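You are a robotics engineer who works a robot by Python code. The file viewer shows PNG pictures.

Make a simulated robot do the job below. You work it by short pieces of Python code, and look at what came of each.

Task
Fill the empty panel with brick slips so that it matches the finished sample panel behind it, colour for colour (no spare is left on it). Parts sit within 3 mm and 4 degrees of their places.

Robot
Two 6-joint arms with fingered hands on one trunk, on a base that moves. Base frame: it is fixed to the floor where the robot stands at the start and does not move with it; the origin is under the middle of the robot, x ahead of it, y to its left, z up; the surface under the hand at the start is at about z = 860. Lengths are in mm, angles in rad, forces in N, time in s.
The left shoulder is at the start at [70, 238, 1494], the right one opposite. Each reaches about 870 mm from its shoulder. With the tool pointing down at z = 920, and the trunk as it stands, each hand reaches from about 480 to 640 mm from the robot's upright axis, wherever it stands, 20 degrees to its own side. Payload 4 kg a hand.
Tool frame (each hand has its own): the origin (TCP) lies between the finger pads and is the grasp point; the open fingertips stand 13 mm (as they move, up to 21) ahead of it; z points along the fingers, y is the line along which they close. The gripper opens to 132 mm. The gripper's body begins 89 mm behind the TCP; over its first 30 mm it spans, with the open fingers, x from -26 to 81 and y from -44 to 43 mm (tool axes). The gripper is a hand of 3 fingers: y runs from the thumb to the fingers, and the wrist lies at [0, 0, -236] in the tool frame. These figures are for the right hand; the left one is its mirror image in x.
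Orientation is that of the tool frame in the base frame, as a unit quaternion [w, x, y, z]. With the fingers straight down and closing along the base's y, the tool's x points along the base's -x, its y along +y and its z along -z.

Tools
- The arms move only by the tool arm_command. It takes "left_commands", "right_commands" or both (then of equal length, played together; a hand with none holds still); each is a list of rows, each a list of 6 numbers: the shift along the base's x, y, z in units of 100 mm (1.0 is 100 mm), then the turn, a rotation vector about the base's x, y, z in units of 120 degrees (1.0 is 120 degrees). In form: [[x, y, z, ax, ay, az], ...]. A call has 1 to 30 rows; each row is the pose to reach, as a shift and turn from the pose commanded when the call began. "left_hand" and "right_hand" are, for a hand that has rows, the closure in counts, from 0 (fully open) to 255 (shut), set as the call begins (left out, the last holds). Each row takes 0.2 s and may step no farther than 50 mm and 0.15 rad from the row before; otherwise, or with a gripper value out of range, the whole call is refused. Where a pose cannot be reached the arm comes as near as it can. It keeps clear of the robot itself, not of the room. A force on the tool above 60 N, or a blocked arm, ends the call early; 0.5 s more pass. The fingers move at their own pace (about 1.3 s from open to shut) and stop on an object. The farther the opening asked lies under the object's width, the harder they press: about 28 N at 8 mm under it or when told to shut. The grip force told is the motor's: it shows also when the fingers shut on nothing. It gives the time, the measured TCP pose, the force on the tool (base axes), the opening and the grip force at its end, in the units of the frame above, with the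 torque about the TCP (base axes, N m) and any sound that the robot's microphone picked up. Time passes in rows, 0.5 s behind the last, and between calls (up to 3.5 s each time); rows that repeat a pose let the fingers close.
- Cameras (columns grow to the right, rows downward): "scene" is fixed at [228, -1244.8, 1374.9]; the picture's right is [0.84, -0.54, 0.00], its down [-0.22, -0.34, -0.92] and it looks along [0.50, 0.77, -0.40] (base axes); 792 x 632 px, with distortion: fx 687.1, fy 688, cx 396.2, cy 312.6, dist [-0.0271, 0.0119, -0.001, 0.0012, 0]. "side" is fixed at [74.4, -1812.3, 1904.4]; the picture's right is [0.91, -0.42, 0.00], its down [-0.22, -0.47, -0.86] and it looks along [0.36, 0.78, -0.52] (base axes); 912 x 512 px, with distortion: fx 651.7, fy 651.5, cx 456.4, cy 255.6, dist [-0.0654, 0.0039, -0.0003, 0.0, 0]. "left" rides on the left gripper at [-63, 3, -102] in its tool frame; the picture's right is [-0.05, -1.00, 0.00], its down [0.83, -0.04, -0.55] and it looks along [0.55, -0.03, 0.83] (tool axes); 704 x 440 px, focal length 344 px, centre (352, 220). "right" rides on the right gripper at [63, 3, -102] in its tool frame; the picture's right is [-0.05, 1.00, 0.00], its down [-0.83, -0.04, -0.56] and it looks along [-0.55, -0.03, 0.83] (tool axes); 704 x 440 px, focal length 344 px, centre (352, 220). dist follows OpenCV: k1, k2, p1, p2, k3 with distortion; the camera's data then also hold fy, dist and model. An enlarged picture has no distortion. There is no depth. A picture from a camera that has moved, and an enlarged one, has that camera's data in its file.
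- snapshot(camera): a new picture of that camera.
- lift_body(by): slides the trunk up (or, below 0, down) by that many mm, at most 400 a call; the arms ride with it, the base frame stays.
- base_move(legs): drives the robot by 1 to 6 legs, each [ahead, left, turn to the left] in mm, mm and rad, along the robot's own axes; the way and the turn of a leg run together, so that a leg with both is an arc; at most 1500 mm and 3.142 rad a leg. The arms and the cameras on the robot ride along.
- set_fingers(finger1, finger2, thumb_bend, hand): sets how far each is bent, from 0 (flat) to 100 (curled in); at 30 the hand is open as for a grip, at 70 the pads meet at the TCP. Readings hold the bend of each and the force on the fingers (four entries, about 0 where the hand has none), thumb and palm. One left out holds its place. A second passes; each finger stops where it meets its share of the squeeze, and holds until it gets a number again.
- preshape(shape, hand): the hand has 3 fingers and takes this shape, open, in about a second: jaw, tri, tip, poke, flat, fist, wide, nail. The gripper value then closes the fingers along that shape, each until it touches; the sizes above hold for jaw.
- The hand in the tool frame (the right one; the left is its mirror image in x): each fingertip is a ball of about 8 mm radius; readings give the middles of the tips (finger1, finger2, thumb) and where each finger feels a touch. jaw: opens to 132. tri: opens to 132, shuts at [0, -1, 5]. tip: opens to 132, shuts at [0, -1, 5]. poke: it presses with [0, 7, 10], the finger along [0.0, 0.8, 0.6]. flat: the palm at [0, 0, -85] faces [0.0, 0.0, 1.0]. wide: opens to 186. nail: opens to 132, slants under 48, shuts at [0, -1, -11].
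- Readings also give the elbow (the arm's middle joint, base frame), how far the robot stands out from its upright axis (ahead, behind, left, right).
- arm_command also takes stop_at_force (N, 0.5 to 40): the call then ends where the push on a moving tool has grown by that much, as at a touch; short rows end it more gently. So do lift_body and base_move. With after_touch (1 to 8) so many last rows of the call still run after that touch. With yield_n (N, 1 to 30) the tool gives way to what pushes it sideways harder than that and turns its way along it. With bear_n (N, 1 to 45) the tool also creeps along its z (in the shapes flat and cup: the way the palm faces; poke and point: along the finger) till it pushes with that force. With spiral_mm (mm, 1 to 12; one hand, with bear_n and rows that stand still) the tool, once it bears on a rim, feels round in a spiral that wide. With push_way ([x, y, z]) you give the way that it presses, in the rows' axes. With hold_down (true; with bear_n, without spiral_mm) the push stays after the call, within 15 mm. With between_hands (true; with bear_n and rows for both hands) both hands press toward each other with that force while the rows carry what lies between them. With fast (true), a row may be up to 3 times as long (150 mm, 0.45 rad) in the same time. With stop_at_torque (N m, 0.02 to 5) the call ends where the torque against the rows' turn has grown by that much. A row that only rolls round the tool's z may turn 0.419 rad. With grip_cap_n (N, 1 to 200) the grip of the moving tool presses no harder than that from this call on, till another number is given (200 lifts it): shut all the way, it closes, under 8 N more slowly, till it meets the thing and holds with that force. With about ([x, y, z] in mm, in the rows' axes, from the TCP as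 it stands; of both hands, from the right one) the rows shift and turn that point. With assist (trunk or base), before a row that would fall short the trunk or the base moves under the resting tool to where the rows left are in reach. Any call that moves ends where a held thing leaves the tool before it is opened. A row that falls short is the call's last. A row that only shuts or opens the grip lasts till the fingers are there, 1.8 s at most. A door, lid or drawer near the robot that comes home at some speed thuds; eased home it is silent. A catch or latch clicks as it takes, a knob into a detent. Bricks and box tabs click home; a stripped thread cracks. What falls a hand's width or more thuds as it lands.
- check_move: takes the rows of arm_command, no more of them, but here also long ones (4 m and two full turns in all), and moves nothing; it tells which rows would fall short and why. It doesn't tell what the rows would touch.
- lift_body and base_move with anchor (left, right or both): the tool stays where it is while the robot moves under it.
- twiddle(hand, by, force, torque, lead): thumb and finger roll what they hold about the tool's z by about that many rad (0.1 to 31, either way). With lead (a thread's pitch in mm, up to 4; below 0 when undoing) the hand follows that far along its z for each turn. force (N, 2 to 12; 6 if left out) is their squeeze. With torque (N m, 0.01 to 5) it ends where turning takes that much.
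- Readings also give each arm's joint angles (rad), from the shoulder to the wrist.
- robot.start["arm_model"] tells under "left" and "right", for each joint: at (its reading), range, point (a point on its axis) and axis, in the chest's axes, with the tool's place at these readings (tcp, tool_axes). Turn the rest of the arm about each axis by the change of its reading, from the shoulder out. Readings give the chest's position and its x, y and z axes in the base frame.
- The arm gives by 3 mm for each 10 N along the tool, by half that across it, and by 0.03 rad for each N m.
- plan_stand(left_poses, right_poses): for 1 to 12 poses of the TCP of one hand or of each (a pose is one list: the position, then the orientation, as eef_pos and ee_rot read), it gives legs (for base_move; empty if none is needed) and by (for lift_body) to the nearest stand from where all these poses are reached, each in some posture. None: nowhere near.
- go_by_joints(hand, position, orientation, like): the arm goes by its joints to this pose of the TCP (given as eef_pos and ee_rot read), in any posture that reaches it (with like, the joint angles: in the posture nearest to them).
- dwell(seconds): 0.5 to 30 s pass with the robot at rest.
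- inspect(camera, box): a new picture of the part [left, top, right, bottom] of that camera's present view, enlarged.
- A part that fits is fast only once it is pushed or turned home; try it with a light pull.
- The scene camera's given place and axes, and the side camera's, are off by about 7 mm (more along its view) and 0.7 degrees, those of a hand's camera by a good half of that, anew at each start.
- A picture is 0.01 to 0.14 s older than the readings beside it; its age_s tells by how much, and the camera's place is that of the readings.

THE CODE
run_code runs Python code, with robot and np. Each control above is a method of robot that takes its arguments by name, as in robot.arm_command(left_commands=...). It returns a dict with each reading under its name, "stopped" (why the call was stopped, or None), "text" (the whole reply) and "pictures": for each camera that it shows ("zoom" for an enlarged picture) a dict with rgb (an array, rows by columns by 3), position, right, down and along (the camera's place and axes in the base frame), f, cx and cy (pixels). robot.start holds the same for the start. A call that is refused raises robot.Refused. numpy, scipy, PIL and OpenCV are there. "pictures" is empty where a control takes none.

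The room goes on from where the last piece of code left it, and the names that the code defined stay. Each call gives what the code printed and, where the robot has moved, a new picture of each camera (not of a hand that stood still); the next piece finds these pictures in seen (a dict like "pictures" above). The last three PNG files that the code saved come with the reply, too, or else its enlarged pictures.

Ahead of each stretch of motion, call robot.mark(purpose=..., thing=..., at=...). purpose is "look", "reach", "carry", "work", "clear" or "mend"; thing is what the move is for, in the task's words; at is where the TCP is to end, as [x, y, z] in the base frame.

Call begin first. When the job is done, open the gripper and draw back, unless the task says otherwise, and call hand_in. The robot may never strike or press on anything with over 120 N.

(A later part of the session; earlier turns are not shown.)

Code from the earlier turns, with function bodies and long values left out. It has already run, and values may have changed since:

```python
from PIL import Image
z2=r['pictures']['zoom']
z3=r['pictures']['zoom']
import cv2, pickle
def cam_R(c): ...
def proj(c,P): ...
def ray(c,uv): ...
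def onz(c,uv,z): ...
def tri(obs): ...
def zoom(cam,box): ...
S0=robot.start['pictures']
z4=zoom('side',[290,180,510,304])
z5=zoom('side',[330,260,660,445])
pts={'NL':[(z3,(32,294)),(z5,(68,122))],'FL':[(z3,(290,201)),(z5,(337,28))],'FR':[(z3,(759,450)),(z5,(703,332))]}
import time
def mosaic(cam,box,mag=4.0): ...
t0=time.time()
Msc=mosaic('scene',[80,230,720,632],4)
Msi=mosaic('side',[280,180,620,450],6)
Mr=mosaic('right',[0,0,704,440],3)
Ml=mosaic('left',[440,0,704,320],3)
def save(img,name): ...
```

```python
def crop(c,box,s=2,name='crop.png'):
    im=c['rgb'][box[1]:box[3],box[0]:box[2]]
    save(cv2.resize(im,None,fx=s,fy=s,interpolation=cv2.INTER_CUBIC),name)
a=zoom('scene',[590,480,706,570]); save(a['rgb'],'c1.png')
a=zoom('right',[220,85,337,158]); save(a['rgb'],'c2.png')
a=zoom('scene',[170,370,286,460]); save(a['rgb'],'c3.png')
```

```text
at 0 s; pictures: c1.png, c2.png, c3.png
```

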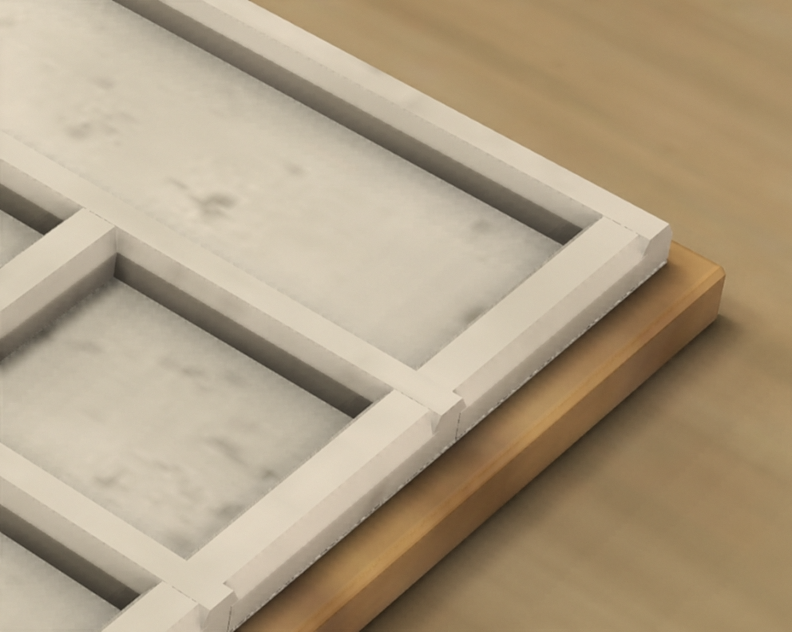

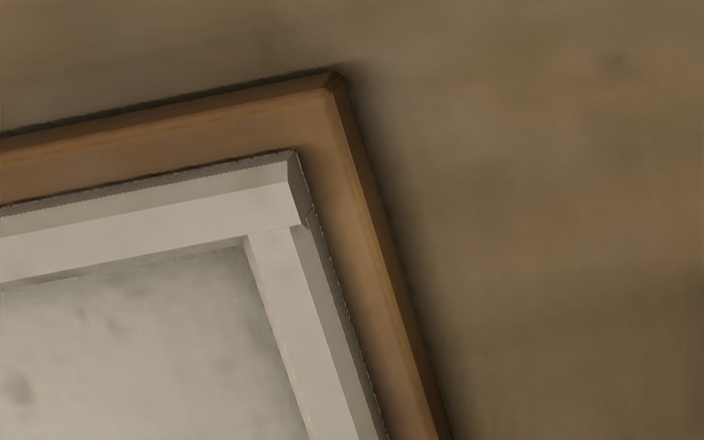

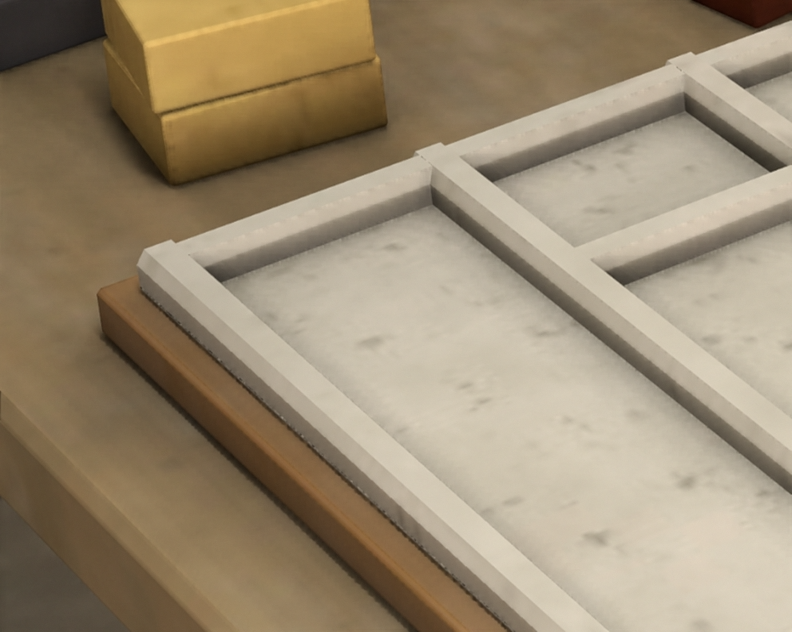

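```python
from scipy.optimize import least_squares
from scipy.spatial.transform import Rotation as Rot
ROWS=[['L','M','L'],['S','M','L','M','S'],['L','M','L'],['S','M','L','M','S'],['L','M','L']]
COL=[['r','y','r'],['y','r','k','r','y'],['y','r','y'],['r','k','y','k','r'],['r','k','r']]
k_=2589/2409
sc_pts={(0,0):(585,631),(0,1):(911,897),(0,2):(1126,1070),(1,0):(725,581),(1,1):(798,633),(1,2):(966,756),(1,3):(1408,1075),(1,4):(1707,1290),(2,0):(854,531),(2,1):(1200,760),(2,2):(1424,904),(3,0):(975,489),(3,1):(1053,540),(3,2):(1229,641),(3,3):(1681,908),(3,4):(1980,1084),(4,0):(1089,446),(4,1):(1447,642),(4,2):(1673,765)}
sc_pts={k:np.array(v)*k_ for k,v in sc_pts.items()}
si_pts={(0,0):(589,730),(0,1):(833,992),(0,2):(974,1143),(1,0):(708,690),(1,1):(766,750),(1,2):(892,874),(1,3):(1184,1163),(1,4):(1355,1329),(2,0):(823,649),(2,1):(1083,890),(2,2):(1232,1032),(3,0):(937,610),(3,1):(998,663),(3,2):(1131,781),(3,3):(1437,1051),(3,4):(1613,1208),(4,0):(1046,571),(4,1):(1316,797),(4,2):(1472,927)}
r_pts={(0,0):(221,640),(1,0):(767,711),(3,0):(870,947),(3,1):(618,980),(4,0):(558,1081)}
def corr(c,d):
    # d: 3 shift (mm, base), 3 rot (rad, base)
    R=Rot.from_rotvec(d[3:6]).as_matrix(); c2=dict(c); c2['position']=np.array(c['position'])+d[:3]
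    Rc=cam_R(c)@R.T; c2['right'],c2['down'],c2['along']=Rc
    return c2
def pocket_uv(p,i,j):
    # centre of pocket (u to right, v far), panel centre origin; p: pitches
    pit={'L':p['pL'],'M':p['pM'],'S':(p['pL']-p['pM'])/2}
    tot=2*p['pL']+p['pM']
    u=-tot/2+sum(pit[t] for t in ROWS[i][:j])+pit[ROWS[i][j]]/2
    return u,(i-2)*p['pV'],pit[ROWS[i][j]]-p['g'],p['pV']-p['g']
def pan2w(p,u,v,z):
    a=p['yaw']; V=np.array([np.cos(a),np.sin(a),0]); U=np.array([np.sin(a),-np.cos(a),0])
    return np.array([p['x'],p['y'],0])+np.multiply.outer(u,U)+np.multiply.outer(v,V)+np.multiply.outer(z,[0,0,1.])
# brick top corners: scene(display), side, right
brk={
 'Sy':dict(n=2,t='S',sc=[(400,499),(519,472),(549,514),(426,546)],si=[(434,598),(536,576),(560,620),(456,644)],r=[(1177,423),(1169,582),(1023,582),(1019,423)]),
 'Sr':dict(n=2,t='S',sc=[(681,427),(757,395),(832,428),(755,461)],si=[(679,538),(751,506),(812,546),(739,579)],r=[(1181,767),(1206,860),(1077,890),(1042,802)]),
 'Sk':dict(n=1,t='S',sc=[(1277,473),(1351,443),(1429,481),(1355,514)],si=[(1208,619),(1282,589),(1342,635),(1268,665)],r=[(882,1124),(878,1160),(782,1170),(779,1134)]),
 'My':dict(n=2,t='M',sc=[(100,366),(196,332),(319,387),(219,426)],si=[(166,433),(247,399),(359,469),(276,506)],r=[(2108,50),(2079,259),(1661,403),(1648,221)]),
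 'Mr':dict(n=3,t='M',sc=[(778,248),(865,226),(967,288),(875,316)],si=[(779,344),(866,322),(949,404),(859,431)],r=[(1517,999),(1500,1080),(1251,1096),(1251,1014)]),
 'Mk':dict(n=3,t='M',sc=[(804,117),(924,72),(987,85),(866,134)],si=[(820,170),(946,113),(1007,139),(881,198)],r=[None]*4),
 'Lk':dict(n=2,t='L',sc=[(270,438),(709,319),(761,352),(312,484)],si=[(321,526),(711,414),(756,455),(360,574)],r=[(1510,288),(1462,879),(1325,893),(1316,317)]),
 'Lr1':dict(n=2,t='L',sc=[(271,302),(665,199),(708,225),(311,335)],si=[(313,367),(677,261),(717,296),(350,405)],r=[(2078,408),None,None,(1885,437)]),
 'Ly':dict(n=3,t='L',sc=[(842,165),(915,144),(1183,250),(1108,278)],si=[(850,240),(925,214),(1161,368),(1085,397)],r=[None,None,(1214,1241),(1197,1184)]),
 'Lr2':dict(n=2,t='L',sc=[(1009,151),(1082,132),None,(1255,260)],si=[(1021,212),(1097,193),None,(1237,375)],r=[None,None,(1226,1298),None]),
}
# corners order: (near,left),(far,left),(far,right),(near,right) seen from robot; long axis along x (True) or y
alongx={'Sy':1,'Sr':0,'Sk':0,'My':0,'Mr':0,'Mk':1,'Lk':1,'Lr1':1,'Ly':0,'Lr2':0}
names=list(brk)
def unpack(x):
    d={'sc':x[0:6],'si':x[6:12],'r':x[12:18]}
    p=dict(zip(['x','y','yaw','zf','pL','pM','pV','g','zt','T','W','bL','bM','bS'],x[18:32]))
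    b={n:x[32+3*i:35+3*i] for i,n in enumerate(names)}
    return d,p,b
def bcorn(n,p,b):
    ln=p['b'+brk[n]['t']]; hx,hy=(ln/2,p['W']/2) if alongx[n] else (p['W']/2,ln/2)
    q=np.array([[-hx,hy],[hx,hy],[hx,-hy],[-hx,-hy]]); a=b[2]; R=np.array([[np.cos(a),-np.sin(a)],[np.sin(a),np.cos(a)]])
    return np.c_[q@R.T+b[:2],np.full(4,p['zt']+p['T']*brk[n]['n'])]
def res(x,show=False):
    d,p,b=unpack(x); C={'sc':corr(Msc,d['sc']),'si':corr(Msi,d['si']),'r':corr(Mr,d['r'])}; r=[]
    for cn,pts,sg in (('sc',sc_pts,-1),('si',si_pts,-1),('r',r_pts,1)):
        for (i,j),uv in pts.items():
            u,v,l,w=pocket_uv(p,i,j); e=proj(C[cn],pan2w(p,u+sg*l/2,v+w/2,p['zf']))[0]-uv; r+=list(e/1.5)
            if show and np.abs(e).max()>3: print(cn,i,j,e)
    for n in names:
        P=bcorn(n,p,b[n])
        for cn in C:
            for k,uv in enumerate(brk[n][cn]):
                if uv is None: continue
                uv=np.array(uv)*(k_ if cn=='sc' else 1); e=proj(C[cn],P[k])[0]-uv; r+=list(e/1.5)
                if show and np.abs(e).max()>3: print(n,cn,k,e)
    for cn,s in (('sc',1),('si',1),('r',.55)):
        r+=list(d[cn][:3]/(5*s)); r+=list(d[cn][3:]/(0.008*s))
    r.append((p['zt']-860)/5)
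    return np.array(r)
x0=np.r_[np.zeros(18),[630,-650,0.12,872,225,112,62,8,860,18,50,215,102,46]]
for n in names:
    c=onz(Msc,np.mean([q for q in brk[n]['sc'] if q is not None],0)*k_,860+18*brk[n]['n'])[0]; x0=np.r_[x0,c[0],c[1],0]
sol=least_squares(res,x0,loss='soft_l1',x_scale='jac'); d,p,b=unpack(sol.x); res(sol.x,True)
print(np.sqrt(np.mean(sol.fun**2))); print({k:np.r_[v[:3],np.degrees(v[3:])] for k,v in d.items()}); print({k:round(v,3) for k,v in p.items()})
for n in names: print(n,b[n][:2],np.degrees(b[n][2]).round(1))
```

```text
sc 3 1 [ 0.4 -6. ]
Sy sc 2 [0.75 3.61]
Sy si 2 [1.4 5.6]
Sy si 3 [1.96 3.4 ]
Sy r 0 [12.62  0.85]
Sy r 1 [6.79 0.43]
Sy r 2 [-7.72 -1.01]
Sy r 3 [-5.56 -0.97]
Sr sc 0 [-5.49  1.95]
Sr sc 1 [ 6.54 -1.12]
Sr sc 3 [-8.52  2.3 ]
Sr si 0 [-5.04  0.29]
Sr si 1 [ 3.04 -1.44]
Sr si 3 [-5.13  1.35]
Sr r 1 [5.19 3.86]
Sr r 2 [3.62 3.93]
Sk sc 0 [-3.59  2.47]
Sk sc 2 [ 4.26 -0.44]
Sk si 1 [ 3.85 -2.08]
Sk si 2 [ 6.01 -1.27]
Sk r 0 [-28.24 -18.21]
Sk r 1 [5.78 1.8 ]
Sk r 2 [7.1  3.35]
Sk r 3 [-24.61 -15.42]
My r 2 [-0.53 -3.21]
Mr r 3 [0.29 4.7 ]
Lk sc 0 [0.27 6.03]
Lk si 0 [0.13 3.55]
Lk r 2 [3.82 1.33]
Lr1 r 0 [-3.47  0.32]
Ly sc 3 [ 1.03 -3.28]
Lr2 sc 1 [-3.49 -0.13]
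2.1578899492920884
{'sc': array([5.4 , 1.12, 7.5 , 0.49, 0.03, 0.62]), 'si': array([-1.08,  0.43,  0.8 ,  0.2 ,  0.14, -0.35]), 'r': array([-0.82, -0.47, -1.29,  0.01,  0.07, -0.11])}
{'x': np.float64(630.786), 'y': np.float64(-642.172), 'yaw': np.float64(0.136), 'zf': np.float64(873.09), 'pL': np.float64(224.709), 'pM': np.float64(112.514), 'pV': np.float64(62.412), 'g': np.float64(10.438), 'zt': np.float64(858.898), 'T': np.float64(18.613), 'W': np.float64(47.937), 'bL': np.float64(212.847), 'bM': np.float64(99.386), 'bS': np.float64(49.401)}
Sy [ 480.4  -300.88] -3.7
Sr [ 607.16 -294.51] 14.9
Sk [ 818.83 -445.54] 8.7
My [ 418.92 -109.47] 18.5
Mr [ 709.51 -198.96] 2.6
Mk [831.82  19.97] 21.0
Lk [ 533.66 -207.93] 6.1
Lr1 [574.43 -46.92] 7.1
Ly [ 804.99 -159.05] 11.1
Lr2 [ 908.08 -143.84] 6.7
at 0 s; pictures: none, as the robot has not moved
```

```python
brk['Sk']['r']=[None,(878,1160),(782,1170),None]
sc_pts[(3,1)]=np.array((1053,534))*k_
def unpack(x):
    d={'sc':x[0:6],'si':x[6:12],'r':x[12:18]}
    p=dict(zip(['x','y','yaw','zf','pL','pM','pV','g','zt','T'],x[18:28]))
    b={n:x[28+5*i:33+5*i] for i,n in enumerate(names)}
    return d,p,b
def bcorn(n,p,b):
    hx,hy=b[3]/2,b[4]/2
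    q=np.array([[-hx,hy],[hx,hy],[hx,-hy],[-hx,-hy]]); a=b[2]; R=np.array([[np.cos(a),-np.sin(a)],[np.sin(a),np.cos(a)]])
    return np.c_[q@R.T+b[:2],np.full(4,p['zt']+p['T']*brk[n]['n'])]
x1=sol.x[:28].copy()
for n in names:
    ln={'L':213,'M':100,'S':48}[brk[n]['t']]
    x1=np.r_[x1,b[n],(ln,48) if alongx[n] else (48,ln)]
sol=least_squares(res,x1,loss='soft_l1',x_scale='jac'); d,p,b=unpack(sol.x); res(sol.x,True)
print(np.sqrt(np.mean(sol.fun**2))); print({k:np.r_[v[:3],np.degrees(v[3:])] for k,v in d.items()}); print({k:round(float(v),3) for k,v in p.items()})
for n in names: print(n,b[n][:2],np.degrees(b[n][2]).round(1),b[n][3:])
```

```text
Sr r 0 [-2.21  4.71]
Sr r 3 [-2.39  4.28]
Lk sc 0 [0.42 4.91]
Ly sc 3 [ 0.4  -3.01]
Lr2 si 0 [0.66 3.23]
0.7234638324115681
{'sc': array([5.84, 0.82, 7.07, 0.52, 0.08, 0.63]), 'si': array([-1.1 , -0.04, -0.01,  0.23,  0.17, -0.37]), 'r': array([-0.86, -0.23, -1.41, -0.02,  0.08, -0.12])}
{'x': 630.549, 'y': -642.352, 'yaw': 0.136, 'zf': 872.915, 'pL': 224.791, 'pM': 112.553, 'pV': 62.356, 'g': 10.649, 'zt': 860.088, 'T': 18.044}
Sy [ 480.23 -301.18] -2.9 [49.57 43.22]
Sr [ 607.13 -295.04] 15.0 [43.27 49.61]
Sk [ 817.16 -447.31] 8.1 [43.92 48.9 ]
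My [ 418.88 -109.6 ] 18.6 [48.99 99.1 ]
Mr [ 709.62 -198.79] 2.7 [49.8  99.28]
Mk [832.08  20.46] 21.2 [100.37  48.74]
Lk [ 533.31 -208.24] 5.9 [211.83  49.11]
Lr1 [574.59 -46.85] 7.2 [213.85  48.74]
Ly [ 805.06 -158.84] 11.2 [ 49.1  213.07]
Lr2 [ 908.01 -144.61] 7.0 [ 50.46 212.76]
at 0 s; pictures: none, as the robot has not moved
```

```python
CS=corr(S0['side'],d['si']); CC=corr(S0['scene'],d['sc'])
za=zoom('side',[100,240,580,512]); save(za['rgb'],'c1.png')
zb=zoom('scene',[90,190,222,300]); save(zb['rgb'],'c2.png')
zc=zoom('side',[0,0,460,290]); save(zc['rgb'],'c3.png')
```

```text
at 0 s; pictures: c1.png, c2.png, c3.png
```

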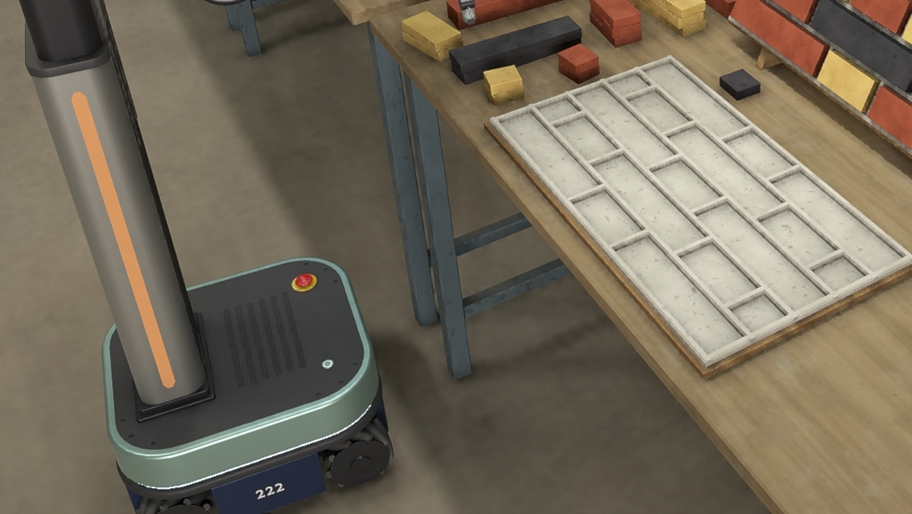

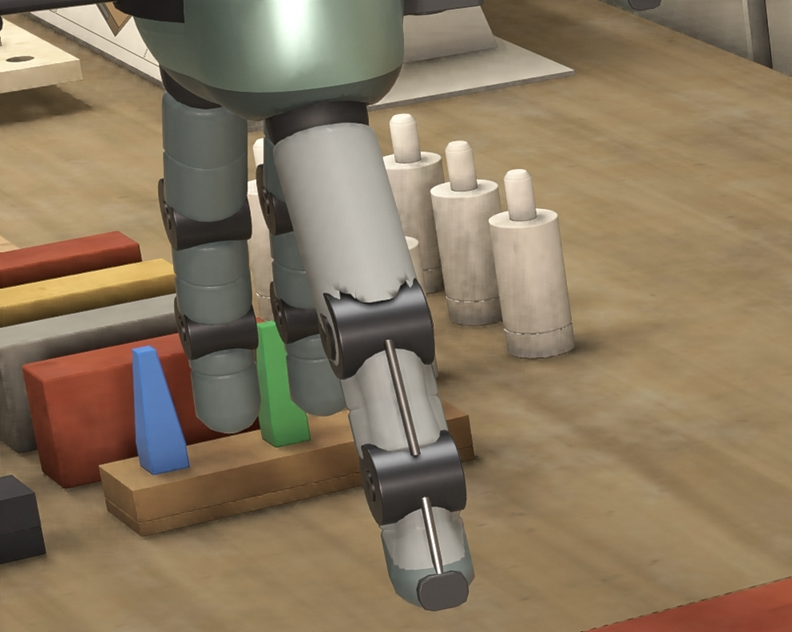

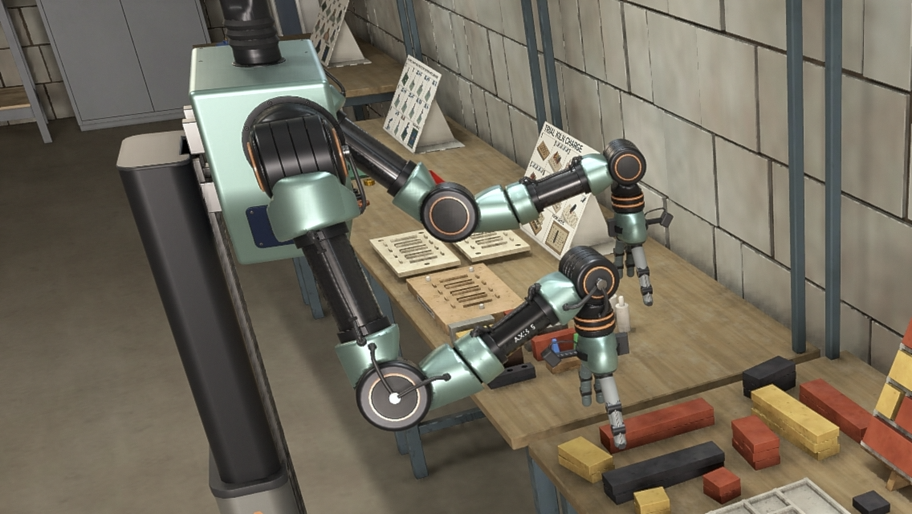

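```python
ZA=corr(za,d['si']); ZC=corr(zc,d['si']); MSI=corr(Msi,d['si']); MSC=corr(Msc,d['sc']); MR=corr(Mr,d['r'])
def w2pan(P,p=p):
    P=np.atleast_2d(P); a=p['yaw']; V=np.array([np.cos(a),np.sin(a)]); U=np.array([np.sin(a),-np.cos(a)]); q=P[:,:2]-[p['x'],p['y']]
    return np.c_[q@U,q@V]
print('leg feet',onz(MSI,[(345,1608),(393,1586),(235,1435)],0))
print('table edge',onz(MSI,[(62,432),(1068,1630)],860), w2pan(onz(MSI,[(62,432),(1068,1630),(1190,95)],860)))
print('table corners',onz(CS,[(288,254),(833,432),(507,511)],860))
for z in (250,300,350): print('base top',z,onz(ZA,[(105,340),(130,450),(365,385),(335,262),(175,400)],z))
print('wheel',onz(ZA,[(365,485)],0))
print('sample foot',onz(MSI,[(1346,592),(1921,1032)],860),w2pan(onz(MSI,[(1346,592),(1921,1032)],860)))
for n,o in {'sample BL':[(MSI,(1239,423)),(MSC,np.array((1276,288))*k_),(MR,(1081,1250))]}.items():
    P=tri(o); print(n,P,w2pan(P),[proj(c,P)[0]-uv for c,uv in o])
# trunk bottom: right side face assume y=-130
for uv in [(237,263),(300,255),(193,93),(327,83)]:
    dd=ray(ZC,uv)[0]; o=ZC['position']; print('trunk',o+dd*((-130-o[1])/dd[1]))
AM=robot.start['arm_model']
def fk(side,q,full=False):
    m=AM[side]; R=np.eye(3); t=np.zeros(3); pts=[]; axs=[]
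    for i in range(7):
        ax=np.array(m['axis'][i]); pt=np.array(m['point'][i]); pts.append(R@pt+t); axs.append(R@ax)
        if i==2: continue
        Ri=Rot.from_rotvec(ax/np.linalg.norm(ax)*(q[i]-m['at'][i])).as_matrix()
        t=R@(pt-Ri@pt)+t; R=R@Ri
    P=R@np.array(m['tcp'])+t; Rt=R@np.array(m['tool_axes']).T
    return (P,Rt,np.array(pts),np.array(axs)) if full else (P,Rt)
print(fk('right',AM['right']['at'],True))
print(fk('right',np.zeros(7),True))
```

```text
leg feet [[394.06 -25.53   0.  ]
 [426.98 -20.86   0.  ]
 [370.   152.85  -0.  ]]
table edge [[ 341.5    15.54  860.  ]
 [ 472.6  -949.55  860.  ]] [[-690.94 -197.4 ]
 [ 283.01 -198.05]
 [-699.41  526.92]]
table corners [[  335.08    -0.2    860.  ]
 [ 1230.79 -1267.93   860.  ]
 [  495.17 -1129.56   860.  ]]
base top 250 [[-218.58  119.25  250.  ]
 [-193.42 -173.1   250.  ]
 [ 199.87 -201.22  250.  ]
 [ 216.77  150.3   250.  ]
 [-113.45  -90.68  250.  ]]
base top 300 [[-209.75   60.87  300.  ]
 [-185.36 -222.64  300.  ]
 [ 196.05 -249.92  300.  ]
 [ 212.44   90.98  300.  ]
 [-107.81 -142.72  300.  ]]
base top 350 [[-200.93    2.49  350.  ]
 [-177.3  -272.19  350.  ]
 [ 192.22 -298.61  350.  ]
 [ 208.1    31.67  350.  ]
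 [-102.16 -194.75  350.  ]]
wheel [[ 164.34 -204.19   -0.  ]]
sample foot [[ 875.76 -411.26  860.  ]
 [ 930.15 -810.06  860.  ]] [[-195.8   274.22]
 [ 206.69  274.16]]
sample BL [ 862.13 -321.21  911.68] [[-286.87  272.89]] [array([-0.13,  0.21]), array([-0.32,  1.37]), array([0.33, 1.73])]
trunk [ -38.02 -130.   1334.49]
trunk [  44.41 -130.   1332.7 ]
trunk [ -32.17 -130.   1568.01]
trunk [ 131.29 -130.   1564.62]
(array([ 410.4, -307.6, -425.7]), array([[-1.  , -0.  ,  0.01],
       [-0.  ,  1.  ,  0.  ],
       [-0.01,  0.  , -1.  ]]), array([[  66.1, -166.8,    0.7],
       [  66.1, -236.6,    0.8],
       [  71.4, -267.6,  -90.1],
       [ 113.6, -339.8, -300.5],
       [ 217.2, -335.6, -282.1],
       [ 408.6, -307.9, -189.4],
       [ 409. , -307.8, -244.4]]), array([[ 0.  , -1.  ,  0.  ],
       [-1.  ,  0.  , -0.06],
       [ 0.  ,  0.  ,  0.  ],
       [-0.02, -0.95,  0.32],
       [ 0.89,  0.13,  0.43],
       [ 0.14, -0.99,  0.  ],
       [ 0.01,  0.  , -1.  ]]))
(array([  68.49, -237.23, -871.54]), array([[-0.,  1.,  0.],
       [ 1.,  0., -0.],
       [-0.,  0., -1.]]), array([[  66.1 , -166.8 ,    0.7 ],
       [  66.1 , -236.6 ,    0.8 ],
       [  66.38, -236.72,  -95.39],
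       [  96.91, -236.87, -319.73],
       [  67.24, -236.94, -420.77],
       [  67.84, -237.05, -635.23],
       [  67.99, -237.04, -690.23]]), array([[ 0., -1.,  0.],
       [-1.,  0., -0.],
       [ 0.,  0.,  0.],
       [-0., -1.,  0.],
       [ 0., -0., -1.],
       [ 0., -1.,  0.],
       [ 0., -0., -1.]]))
at 0 s; pictures: none, as the robot has not moved
```

```python
def Rx(a): c,s=np.cos(a),np.sin(a); return np.array([[1,0,0],[0,c,-s],[0,s,c]])
def Ry(a): c,s=np.cos(a),np.sin(a); return np.array([[c,0,s],[0,1,0],[-s,0,c]])
def Rz(a): c,s=np.cos(a),np.sin(a); return np.array([[c,-s,0],[s,c,0],[0,0,1]])
E=np.array([30.6,-320.5]); F_=np.array([-29.2,-315.5])
def ikpos(W,side='right'):
    # W: wrist centre(s) in chest frame; tool straight down. returns q1,q2,q4,wrist pitch, elbow pos
    W=np.atleast_2d(W).astype(float); s=-1 if side=='right' else 1
    D=W-np.array([66.1,s*237.0,0.7]); r=np.linalg.norm(D,axis=1)
    l1=np.linalg.norm(E); l2=np.linalg.norm(F_); off=np.arctan2(E[0],-E[1])-np.arctan2(F_[0],-F_[1])
    c=(r*r-l1*l1-l2*l2)/(2*l1*l2); q4=np.arccos(np.clip(c,-1,1))+off
    a=E[0]+F_[0]*np.cos(q4)-F_[1]*np.sin(q4); bb=-(E[1]+F_[0]*np.sin(q4)+F_[1]*np.cos(q4))
    sn=s*D[:,1]/bb; q2=np.arcsin(np.clip(sn,-1,1))
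    q1=np.arctan2(D[:,0],-D[:,2])-np.arctan2(a,bb*np.cos(q2))
    # forearm axis
    fx,fz=np.sin(q4),-np.cos(q4); fy=-s*fz*np.sin(q2); fz2=fz*np.cos(q2)
    Fz=fx*np.sin(q1)+fz2*np.cos(q1); q6=np.arccos(np.clip(-Fz,-1,1))
    ez=E[1]*np.cos(q2); el=np.c_[66.1+E[0]*np.cos(q1)-ez*np.sin(q1), s*237-s*E[1]*np.sin(q2), E[0]*np.sin(q1)+ez*np.cos(q1)]
    marg=np.min([ (1-c)*3, (1-np.abs(sn))*2, q2+0.40, 2.513-q4, 2.007-q6, q1+1.15, (q4-0.45)],axis=0)
    return dict(q1=q1,q2=q2,q4=q4,q6=q6,el=el,m=marg,r=r)
print(ikpos([408.6,-307.9,-189.4]))
STK={n:np.array([b[n][0],b[n][1],860+18*brk[n]['n']]) for n in names}
POCK={(i,j):pan2w(p,*pocket_uv(p,i,j)[:2],891.) for i in range(5) for j in range(len(ROWS[i]))}
def tochest(P,st):
    X,Y,h,cz=st; return (np.atleast_2d(P)-[X+3,Y,cz])@Rz(h)
def margins(Ps,st,side='right',hov=70):
    Ps=np.array(Ps); o=[]
    for dz in (8,8+hov):
        k=ikpos(tochest(Ps+[0,0,236+dz],st),side); o.append(k['m'])
    return np.min(o,0)
picks=[n for n in names if n!='Sk']
allP=np.array([STK[n] for n in picks]+list(POCK.values())); lab=picks+list(POCK)
best=[]
for cz in range(1250,1500,40):
  for h in np.radians(np.arange(-30,91,10)):
    for X in range(0,420,30):
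      for Y in range(-900,100,30):
        m=margins(allP,(X,Y,h,cz)); best.append(((m>0.03).sum(),np.sort(m)[0],X,Y,round(np.degrees(h)),cz))
best.sort(reverse=True)
for bb in best[:25]:
    m=margins(allP,(bb[2],bb[3],np.radians(bb[4]),bb[5])); print(bb[0],round(bb[1],2),bb[2:],[l for l,mm in zip(lab,m) if mm<=0.03])
```

```text
{'q1': array([0.06]), 'q2': array([0.33]), 'q4': array([1.98]), 'q6': array([2.02]), 'el': array([[ 113.65, -339.97, -301.32]]), 'm': array([-0.01]), 'r': array([398.08])}
18 -7.55 (90, -510, 30, 1490) ['Sy', 'My', 'Mr', 'Mk', 'Lk', 'Lr1', 'Ly', 'Lr2', (0, 2), (1, 4)]
17 -4.31 (150, -330, 20, 1490) ['Sy', 'My', 'Mk', 'Lk', 'Lr1', 'Ly', 'Lr2', (0, 2), (1, 3), (3, 4), (4, 2)]
17 -5.29 (120, -360, 20, 1490) ['Sy', 'My', 'Mr', 'Mk', 'Lk', 'Lr1', 'Ly', 'Lr2', (0, 2), (3, 4), (4, 2)]
17 -5.87 (90, -480, 40, 1490) ['Sy', 'My', 'Mr', 'Mk', 'Lr1', 'Ly', 'Lr2', (0, 2), (1, 3), (1, 4), (2, 2)]
17 -5.88 (120, -450, 30, 1490) ['Sy', 'My', 'Mr', 'Mk', 'Lk', 'Lr1', 'Ly', 'Lr2', (0, 2), (1, 3), (1, 4)]
17 -6.46 (120, -480, 30, 1490) ['Sy', 'My', 'Mr', 'Mk', 'Lk', 'Lr1', 'Ly', 'Lr2', (0, 2), (1, 3), (1, 4)]
17 -6.58 (90, -480, 30, 1450) ['Sy', 'My', 'Mr', 'Mk', 'Lk', 'Lr1', 'Ly', 'Lr2', (0, 2), (1, 3), (1, 4)]
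17 -6.87 (30, -480, 40, 1490) ['My', 'Mr', 'Mk', 'Lr1', 'Ly', 'Lr2', (0, 2), (1, 3), (1, 4), (3, 4), (4, 2)]
17 -6.88 (90, -420, 20, 1490) ['Sy', 'Sr', 'My', 'Mr', 'Mk', 'Lk', 'Lr1', 'Ly', 'Lr2', (3, 4), (4, 2)]
17 -7.17 (60, -540, 40, 1450) ['Sy', 'My', 'Mr', 'Mk', 'Lr1', 'Ly', 'Lr2', (0, 2), (1, 3), (1, 4), (2, 2)]
17 -7.68 (90, -570, 40, 1490) ['Sy', 'My', 'Mr', 'Mk', 'Lk', 'Lr1', 'Ly', 'Lr2', (0, 2), (1, 3), (1, 4)]
16 -1.27 (390, -180, -20, 1450) ['Sy', 'Sr', 'My', 'Mr', 'Mk', 'Lk', 'Lr1', 'Ly', 'Lr2', (1, 0), (3, 0), (3, 4)]
16 -1.86 (360, -210, -10, 1490) ['Sy', 'Sr', 'My', 'Mr', 'Mk', 'Lk', 'Lr1', 'Ly', 'Lr2', (1, 0), (3, 0), (3, 4)]
16 -1.92 (390, -240, -10, 1490) ['Sy', 'Sr', 'My', 'Mr', 'Mk', 'Lk', 'Lr1', 'Ly', 'Lr2', (0, 2), (1, 0), (3, 0)]
16 -2.33 (330, -240, -10, 1450) ['Sy', 'Sr', 'My', 'Mr', 'Mk', 'Lk', 'Lr1', 'Ly', 'Lr2', (0, 2), (1, 0), (3, 0)]
16 -2.7 (330, -240, -10, 1490) ['Sy', 'Sr', 'My', 'Mr', 'Mk', 'Lk', 'Lr1', 'Ly', 'Lr2', (1, 0), (3, 0), (3, 4)]
16 -2.77 (300, -240, -10, 1450) ['Sy', 'Sr', 'My', 'Mr', 'Mk', 'Lk', 'Lr1', 'Ly', 'Lr2', (1, 0), (3, 0), (3, 4)]
16 -2.87 (300, -270, 0, 1490) ['Sy', 'Sr', 'My', 'Mr', 'Mk', 'Lk', 'Lr1', 'Ly', 'Lr2', (0, 2), (1, 0), (3, 0)]
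16 -3.29 (240, -240, 0, 1490) ['Sy', 'Sr', 'My', 'Mr', 'Mk', 'Lk', 'Lr1', 'Ly', 'Lr2', (1, 0), (3, 4), (4, 2)]
16 -3.35 (300, -300, 0, 1490) ['Sy', 'Sr', 'My', 'Mr', 'Mk', 'Lk', 'Lr1', 'Ly', 'Lr2', (0, 2), (1, 0), (3, 0)]
16 -3.39 (210, -240, 0, 1450) ['Sy', 'Sr', 'My', 'Mr', 'Mk', 'Lk', 'Lr1', 'Ly', 'Lr2', (1, 0), (3, 4), (4, 2)]
16 -3.77 (270, -300, 0, 1490) ['Sy', 'Sr', 'My', 'Mr', 'Mk', 'Lk', 'Lr1', 'Ly', 'Lr2', (0, 2), (1, 0), (3, 0)]
16 -3.83 (150, -300, 20, 1490) ['Sy', 'My', 'Mk', 'Lk', 'Lr1', 'Ly', 'Lr2', (0, 1), (0, 2), (1, 3), (3, 4), (4, 2)]
16 -3.87 (150, -240, 10, 1490) ['Sy', 'My', 'Mk', 'Lk', 'Lr1', 'Ly', 'Lr2', (1, 4), (2, 2), (3, 3), (3, 4), (4, 2)]
16 -4.29 (180, -300, 10, 1490) ['Sy', 'Sr', 'My', 'Mr', 'Mk', 'Lk', 'Lr1', 'Ly', 'Lr2', (0, 2), (3, 4), (4, 2)]
at 0 s; pictures: none, as the robot has not moved
```

```python
xs=np.arange(-200,800,10); ys=np.arange(-900,200,10); XX,YY=np.meshgrid(xs,ys,indexing='ij')
ims=[]
for cz in (1494,1440,1380,1320):
    Ps=np.c_[XX.ravel(),YY.ravel(),np.full(XX.size,891.)]
    m0=margins(Ps,(0,0,0,cz),hov=0).reshape(XX.shape); m1=margins(Ps,(0,0,0,cz),hov=70).reshape(XX.shape)
    im=np.zeros(XX.shape+(3,),np.uint8); im[m0>0.0]=(90,90,200); im[m1>0.03]=(90,220,90)
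    im[::10,:]//=2; im[::10,:]+=60; im[:,::10]//=2; im[:,::10]+=60
    im=cv2.resize(im[::-1,::-1],None,fx=4,fy=4,interpolation=cv2.INTER_NEAREST); im=np.ascontiguousarray(im); cv2.putText(im,str(cz),(5,20),0,0.7,(255,255,255),2); cv2.circle(im,(int((190-0)/10*4),int((790-0)/10*4)),4,(255,0,0),-1); ims.append(im)
save(np.vstack([np.hstack(ims[:2]),np.hstack(ims[2:])]),'ws.png')
print(robot.check_move(right_commands=[[0.6,0,-1.0,0,0,0]])['text'])
print(robot.check_move(right_commands=[[-0.6,0,-1.5,0,0,0]])['text'])
print(robot.check_move(right_commands=[[2.0,0,-1.5,0,0,0]])['text'])
```

```text
every row is in reach
right fingertips at the last pose, as now bent (base frame): [[463.0, -234.0, 962.0], [487.0, -234.0, 962.0], [475.0, -383.0, 962.0]]
every row is in reach
right fingertips at the last pose, as now bent (base frame): [[343.0, -234.0, 912.0], [367.0, -234.0, 912.0], [355.0, -383.0, 912.0]]
right hand would fall short: row 1 (row 1: the arm is stretched; short by 10.0 mm and 0.0 rad; the last pose is in reach with the trunk moved by -150.0 mm; with assist the robot looks for a place from which the rows are in reach)
right fingertips at the last pose, as now bent (base frame): [[603.0, -234.0, 912.0], [627.0, -234.0, 912.0], [615.0, -383.0, 912.0]]
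at 0 s; pictures: scene, side, ws.png
```

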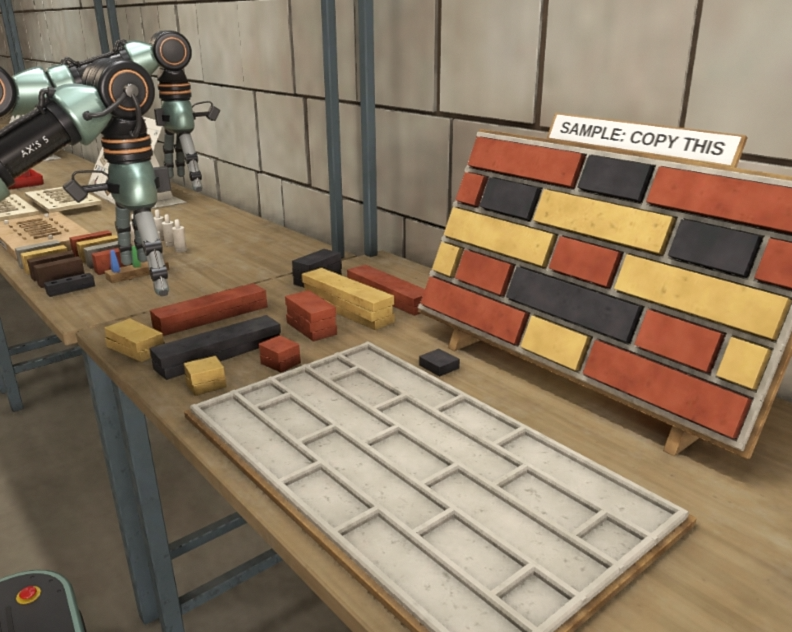

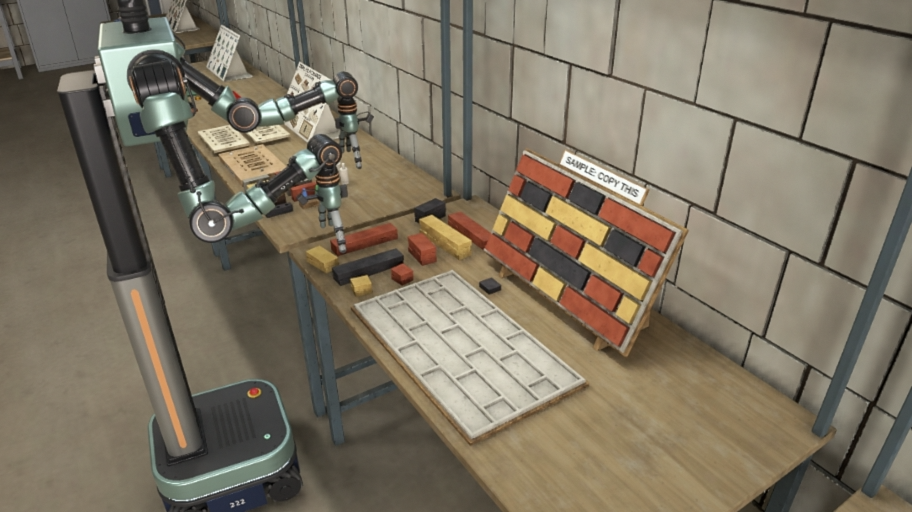

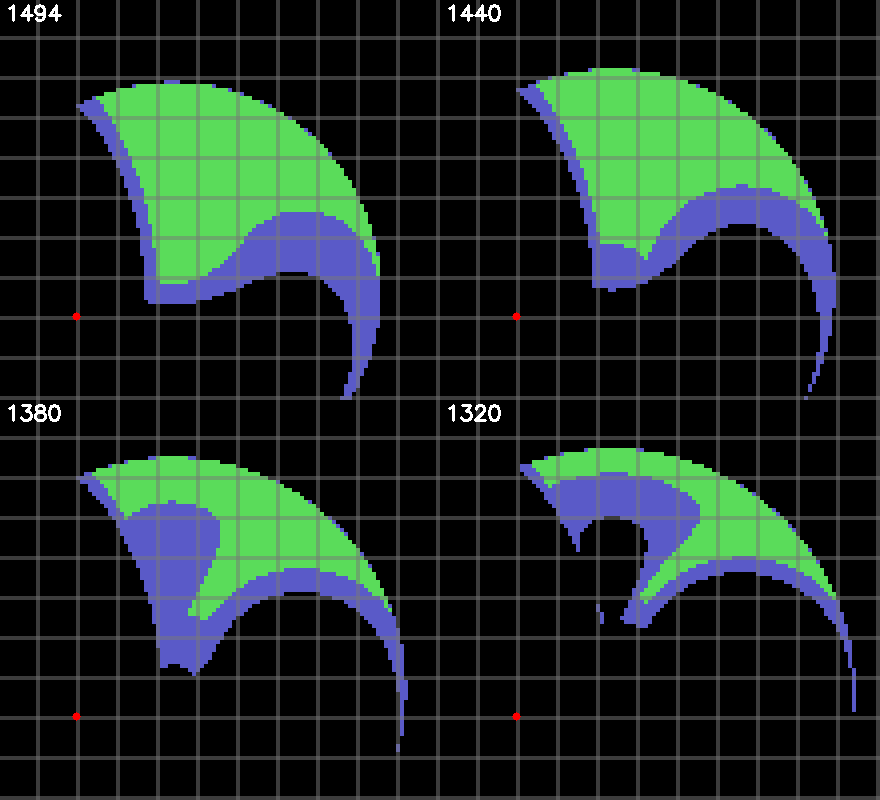

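```python
import itertools, random
gx=np.arange(-60,441,20); gy=np.arange(-1100,201,20); gh=np.radians(np.arange(-50,71,5))
G=np.array(np.meshgrid(gx,gy,gh,indexing='ij')).reshape(3,-1).T.astype(float)
def rel(P,G):
    dx=P[0]-G[:,0]; dy=P[1]-G[:,1]; c,s=np.cos(G[:,2]),np.sin(G[:,2]); return np.c_[c*dx+s*dy,-s*dx+c*dy]
def base_clear(G):
    cl=np.full(len(G),1e9)
    for P in [(412,-5),(388,170)]+[(412+t*0.99,-5+t*0.135) for t in range(50,650,50)]:
        q=np.abs(rel(P,G))-(240-70); cl=np.minimum(cl,np.linalg.norm(np.maximum(q,0),axis=1)+np.minimum(q.max(1),0)-70-25)
    cc=np.full(len(G),1e9)
    for a,b_ in ((-30,75),(-30,-75),(-170,75),(-170,-75)):
        c,s=np.cos(G[:,2]),np.sin(G[:,2]); uv=w2pan(np.c_[G[:,0]+c*a-s*b_,G[:,1]+s*a+c*b_]); cc=np.minimum(cc,np.where(uv[:,0]<-620,-250,-198)-uv[:,1])
    return np.minimum(cl,cc)
G=G[base_clear(G)>50]; print(len(G))
PT={**STK,**POCK}
def feas(P,side,cz,G=G,mm=0.05):
    q=rel(P,G); ok=np.ones(len(G),bool)
    for z in (min(P[2],891)+8,P[2]+8,975):
        k=ikpos(np.c_[q[:,0]-3,q[:,1],np.full(len(G),z+236-cz)],side); ok&=(k['m']>mm)
    ok&=q[:,0]>250
    return ok
def bits(a): return int.from_bytes(np.packbits(a,bitorder='little').tobytes(),'little')
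SRC={('L','r'):['Lr1','Lr2'],('L','y'):['Ly'],('L','k'):['Lk'],('M','r'):['Mr'],('M','y'):['My'],('M','k'):['Mk'],('S','r'):['Sr'],('S','y'):['Sy']}
PRE={(0,1):[(1,2)],(2,1):[(1,2),(3,2)],(4,1):[(3,2)],(0,0):[(0,1)],(0,2):[(0,1)],(2,0):[(2,1)],(2,2):[(2,1)],(4,0):[(4,1)],(4,2):[(4,1)],
 (1,1):[(0,0),(2,0),(1,0)],(3,1):[(2,0),(4,0),(3,0)],(1,3):[(0,2),(2,2),(1,4)],(3,3):[(2,2),(4,2),(3,4)]}
for cz in (1494,1460,1430):
    FE={(s,k):feas(P,s,cz) for s in ('left','right') for k,P in PT.items()}
    print(cz,{k:(int(FE['left',k].sum()),int(FE['right',k].sum())) for k in picks})
    print('  ',{k:[(int((FE['left',k]&FE['left',n]).sum()),int((FE['right',k]&FE['right',n]).sum())) for n in SRC[ROWS[k[0]][k[1]],COL[k[0]][k[1]]]] for k in POCK})
```

```text
27270
1494 {'Sy': (5447, 3343), 'Sr': (5434, 3715), 'My': (4649, 1966), 'Mr': (3627, 2141), 'Mk': (584, 43), 'Lk': (5379, 3377), 'Lr1': (4170, 2351), 'Ly': (1925, 781), 'Lr2': (632, 157)}
   {(0, 0): [(345, 216), (0, 0)], (0, 1): [(70, 19)], (0, 2): [(0, 0), (0, 0)], (1, 0): [(4049, 2591)], (1, 1): [(1008, 206)], (1, 2): [(469, 337)], (1, 3): [(15, 5)], (1, 4): [(26, 25)], (2, 0): [(571, 2)], (2, 1): [(441, 98)], (2, 2): [(3, 0)], (3, 0): [(3961, 2858)], (3, 1): [(135, 0)], (3, 2): [(249, 0)], (3, 3): [(0, 0)], (3, 4): [(35, 30)], (4, 0): [(394, 334), (411, 0)], (4, 1): [(8, 0)], (4, 2): [(0, 0), (5, 0)]}
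1460 {'Sy': (5401, 3231), 'Sr': (5583, 3879), 'My': (4582, 1878), 'Mr': (3883, 2503), 'Mk': (734, 88), 'Lk': (5418, 3358), 'Lr1': (4307, 2463), 'Ly': (2202, 1030), 'Lr2': (857, 256)}
   {(0, 0): [(302, 215), (0, 0)], (0, 1): [(61, 17)], (0, 2): [(0, 0), (0, 0)], (1, 0): [(4020, 2491)], (1, 1): [(1111, 341)], (1, 2): [(457, 315)], (1, 3): [(29, 10)], (1, 4): [(32, 27)], (2, 0): [(648, 15)], (2, 1): [(446, 117)], (2, 2): [(10, 0)], (3, 0): [(4112, 2962)], (3, 1): [(157, 0)], (3, 2): [(274, 0)], (3, 3): [(0, 0)], (3, 4): [(43, 41)], (4, 0): [(386, 349), (506, 4)], (4, 1): [(17, 0)], (4, 2): [(0, 0), (12, 0)]}
1430 {'Sy': (4687, 2661), 'Sr': (5180, 3621), 'My': (3912, 1339), 'Mr': (3878, 2668), 'Mk': (844, 151), 'Lk': (4894, 2955), 'Lr1': (4227, 2384), 'Ly': (2355, 1234), 'Lr2': (1019, 354)}
   {(0, 0): [(218, 208), (1, 0)], (0, 1): [(51, 12)], (0, 2): [(0, 0), (0, 0)], (1, 0): [(3122, 1826)], (1, 1): [(916, 410)], (1, 2): [(369, 254)], (1, 3): [(25, 15)], (1, 4): [(33, 22)], (2, 0): [(537, 44)], (2, 1): [(386, 123)], (2, 2): [(9, 0)], (3, 0): [(3504, 2587)], (3, 1): [(146, 0)], (3, 2): [(238, 1)], (3, 3): [(0, 0)], (3, 4): [(42, 45)], (4, 0): [(365, 345), (403, 20)], (4, 1): [(16, 0)], (4, 2): [(0, 0), (14, 0)]}
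at 0 s; pictures: none, as the robot has not moved
```

```python
CZ=1460
FE={(s,k):feas(P,s,CZ) for s in ('left','right') for k,P in PT.items()}
FB={k:bits(v) for k,v in FE.items()}; ALL=(1<<len(G))-1
PK=list(POCK); KIND={k:(ROWS[k[0]][k[1]],COL[k[0]][k[1]]) for k in PK}; SK={n:kd for kd,ns in SRC.items() for n in ns}
def beam(hands,width=1500,both=True,seed=0):
    rnd=random.Random(seed)
    # state: (moves, mask, done(frozenset), held dict tuple, used counts, seq)
    st=[(0,ALL,frozenset(),(None,)*len(hands),(0,0),())]
    for step in range(38):
        nx={}
        for mv,mask,done,held,used,seq in st:
            avail=[k for k in PK if k not in done and all(q in done for q in PRE.get(k,[]))]
            for hi,hd in enumerate(hands):
                acts=[]
                if held[hi] is None:
                    if not both and any(held): continue
                    for n in picks:
                        need=sum(1 for k in (avail if not any(held) else [k for k in PK if k not in done]) if KIND[k]==SK[n])-sum(1 for h in held if h==SK[n])
                        if need<=0: continue
                        u=list(used)
                        if n in('Lr1','Lr2'):
                            ii=int(n[-1])-1
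                            if u[ii]>=2: continue
                            u[ii]+=1
                        acts.append((n,SK[n],done,tuple(u)))
                else:
                    for k in avail:
                        if KIND[k]==held[hi]: acts.append((k,None,done|{k},used))
                for k,h2,d2,u2 in acts:
                    m=mask&FB[hd,k]; mv2=mv
                    if m.bit_count()<3: m=FB[hd,k]; mv2=mv+1
                    hh=list(held); hh[hi]=h2; hh=tuple(hh)
                    key=(d2,hh,u2,mv2,m.bit_count())
                    if key not in nx: nx[key]=(mv2,m,d2,hh,u2,seq+((hd,k,mv2),))
        st=sorted(nx.values(),key=lambda s:s[0]-0.06*np.log(s[1].bit_count())-0.35*sum(1 for k in s[2] if k in HARD)+rnd.random()*0.2)[:width]
    return sorted(st,key=lambda s:s[0])
HARD={(0,2),(3,3),(4,2),(2,2),(4,1),(1,3),(1,4),(3,4)}
for hands,both in ((('right',),False),(('left',),False),(('left','right'),False),(('left','right'),True)):
    t0=time.time(); o=beam(hands,both=both)
    if o: print(hands,both,o[0][0]+1,round(time.time()-t0),' '.join(f"{'|' if i and s[2]!=o[0][5][i-1][2] else ''}{s[0][0]}{s[1]}".replace(', ','') for i,s in enumerate(o[0][5])))
```

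```text
('right',) False 13 3 rLy |r(32) rSy r(14) rSy r(10) rLk r(12) |rMy r(01) rLr1 r(00) rLr1 |r(02) rMr r(21) |rMk |r(41) rLy r(20) rLy |r(22) rSr r(34) rSr r(30) |rLr2 r(40) rLr2 |r(42) |rMk |r(31) rMr r(13) rMr r(11) |rMk |r(33)
('left',) False 8 3 lSy l(10) lLk l(12) lMy l(01) |lLy l(32) lMk l(41) lLr2 l(40) lLr2 |l(02) lSr l(34) |lLr1 l(00) lMr l(21) lLr1 |l(42) lLy l(20) lLy |l(22) lSy l(14) |lSr l(30) lMk l(31) lMr l(11) lMk |l(33) lMr l(13)
('left', 'right') False 8 4 rSy r(14) rLk r(12) |rMy r(01) rLr1 r(00) rSy r(10) rLr1 |r(02) lLy l(32) lMr l(21) lLy l(20) lLy |l(22) lMr l(13) lMr l(11) |lMk l(41) lSr l(30) lLr2 l(40) lMk l(31) lLr2 |l(42) lSr l(34) |rMk |r(33)
('left', 'right') True 8 5 rSr r(30) rSy r(14) rLk r(12) |rMy r(01) rLr1 r(00) rSy r(10) rLr1 |r(02) lLy l(32) lMk l(41) lLr2 l(40) lLr2 |l(42) lSr l(34) |lMr l(21) lLy l(20) lMk l(31) lLy |l(22) lMr l(13) lMr l(11) |rMk |r(33)
at 0 s; pictures: none, as the robot has not moved
```

```python
save(Ml['rgb'],'c1.png')
a=zoom('left',[470,180,587,300]); save(a['rgb'],'c2.png')
a=zoom('left',[20,120,220,300]); save(a['rgb'],'c3.png')
```

```text
at 0 s; pictures: c1.png, c2.png, c3.png
```

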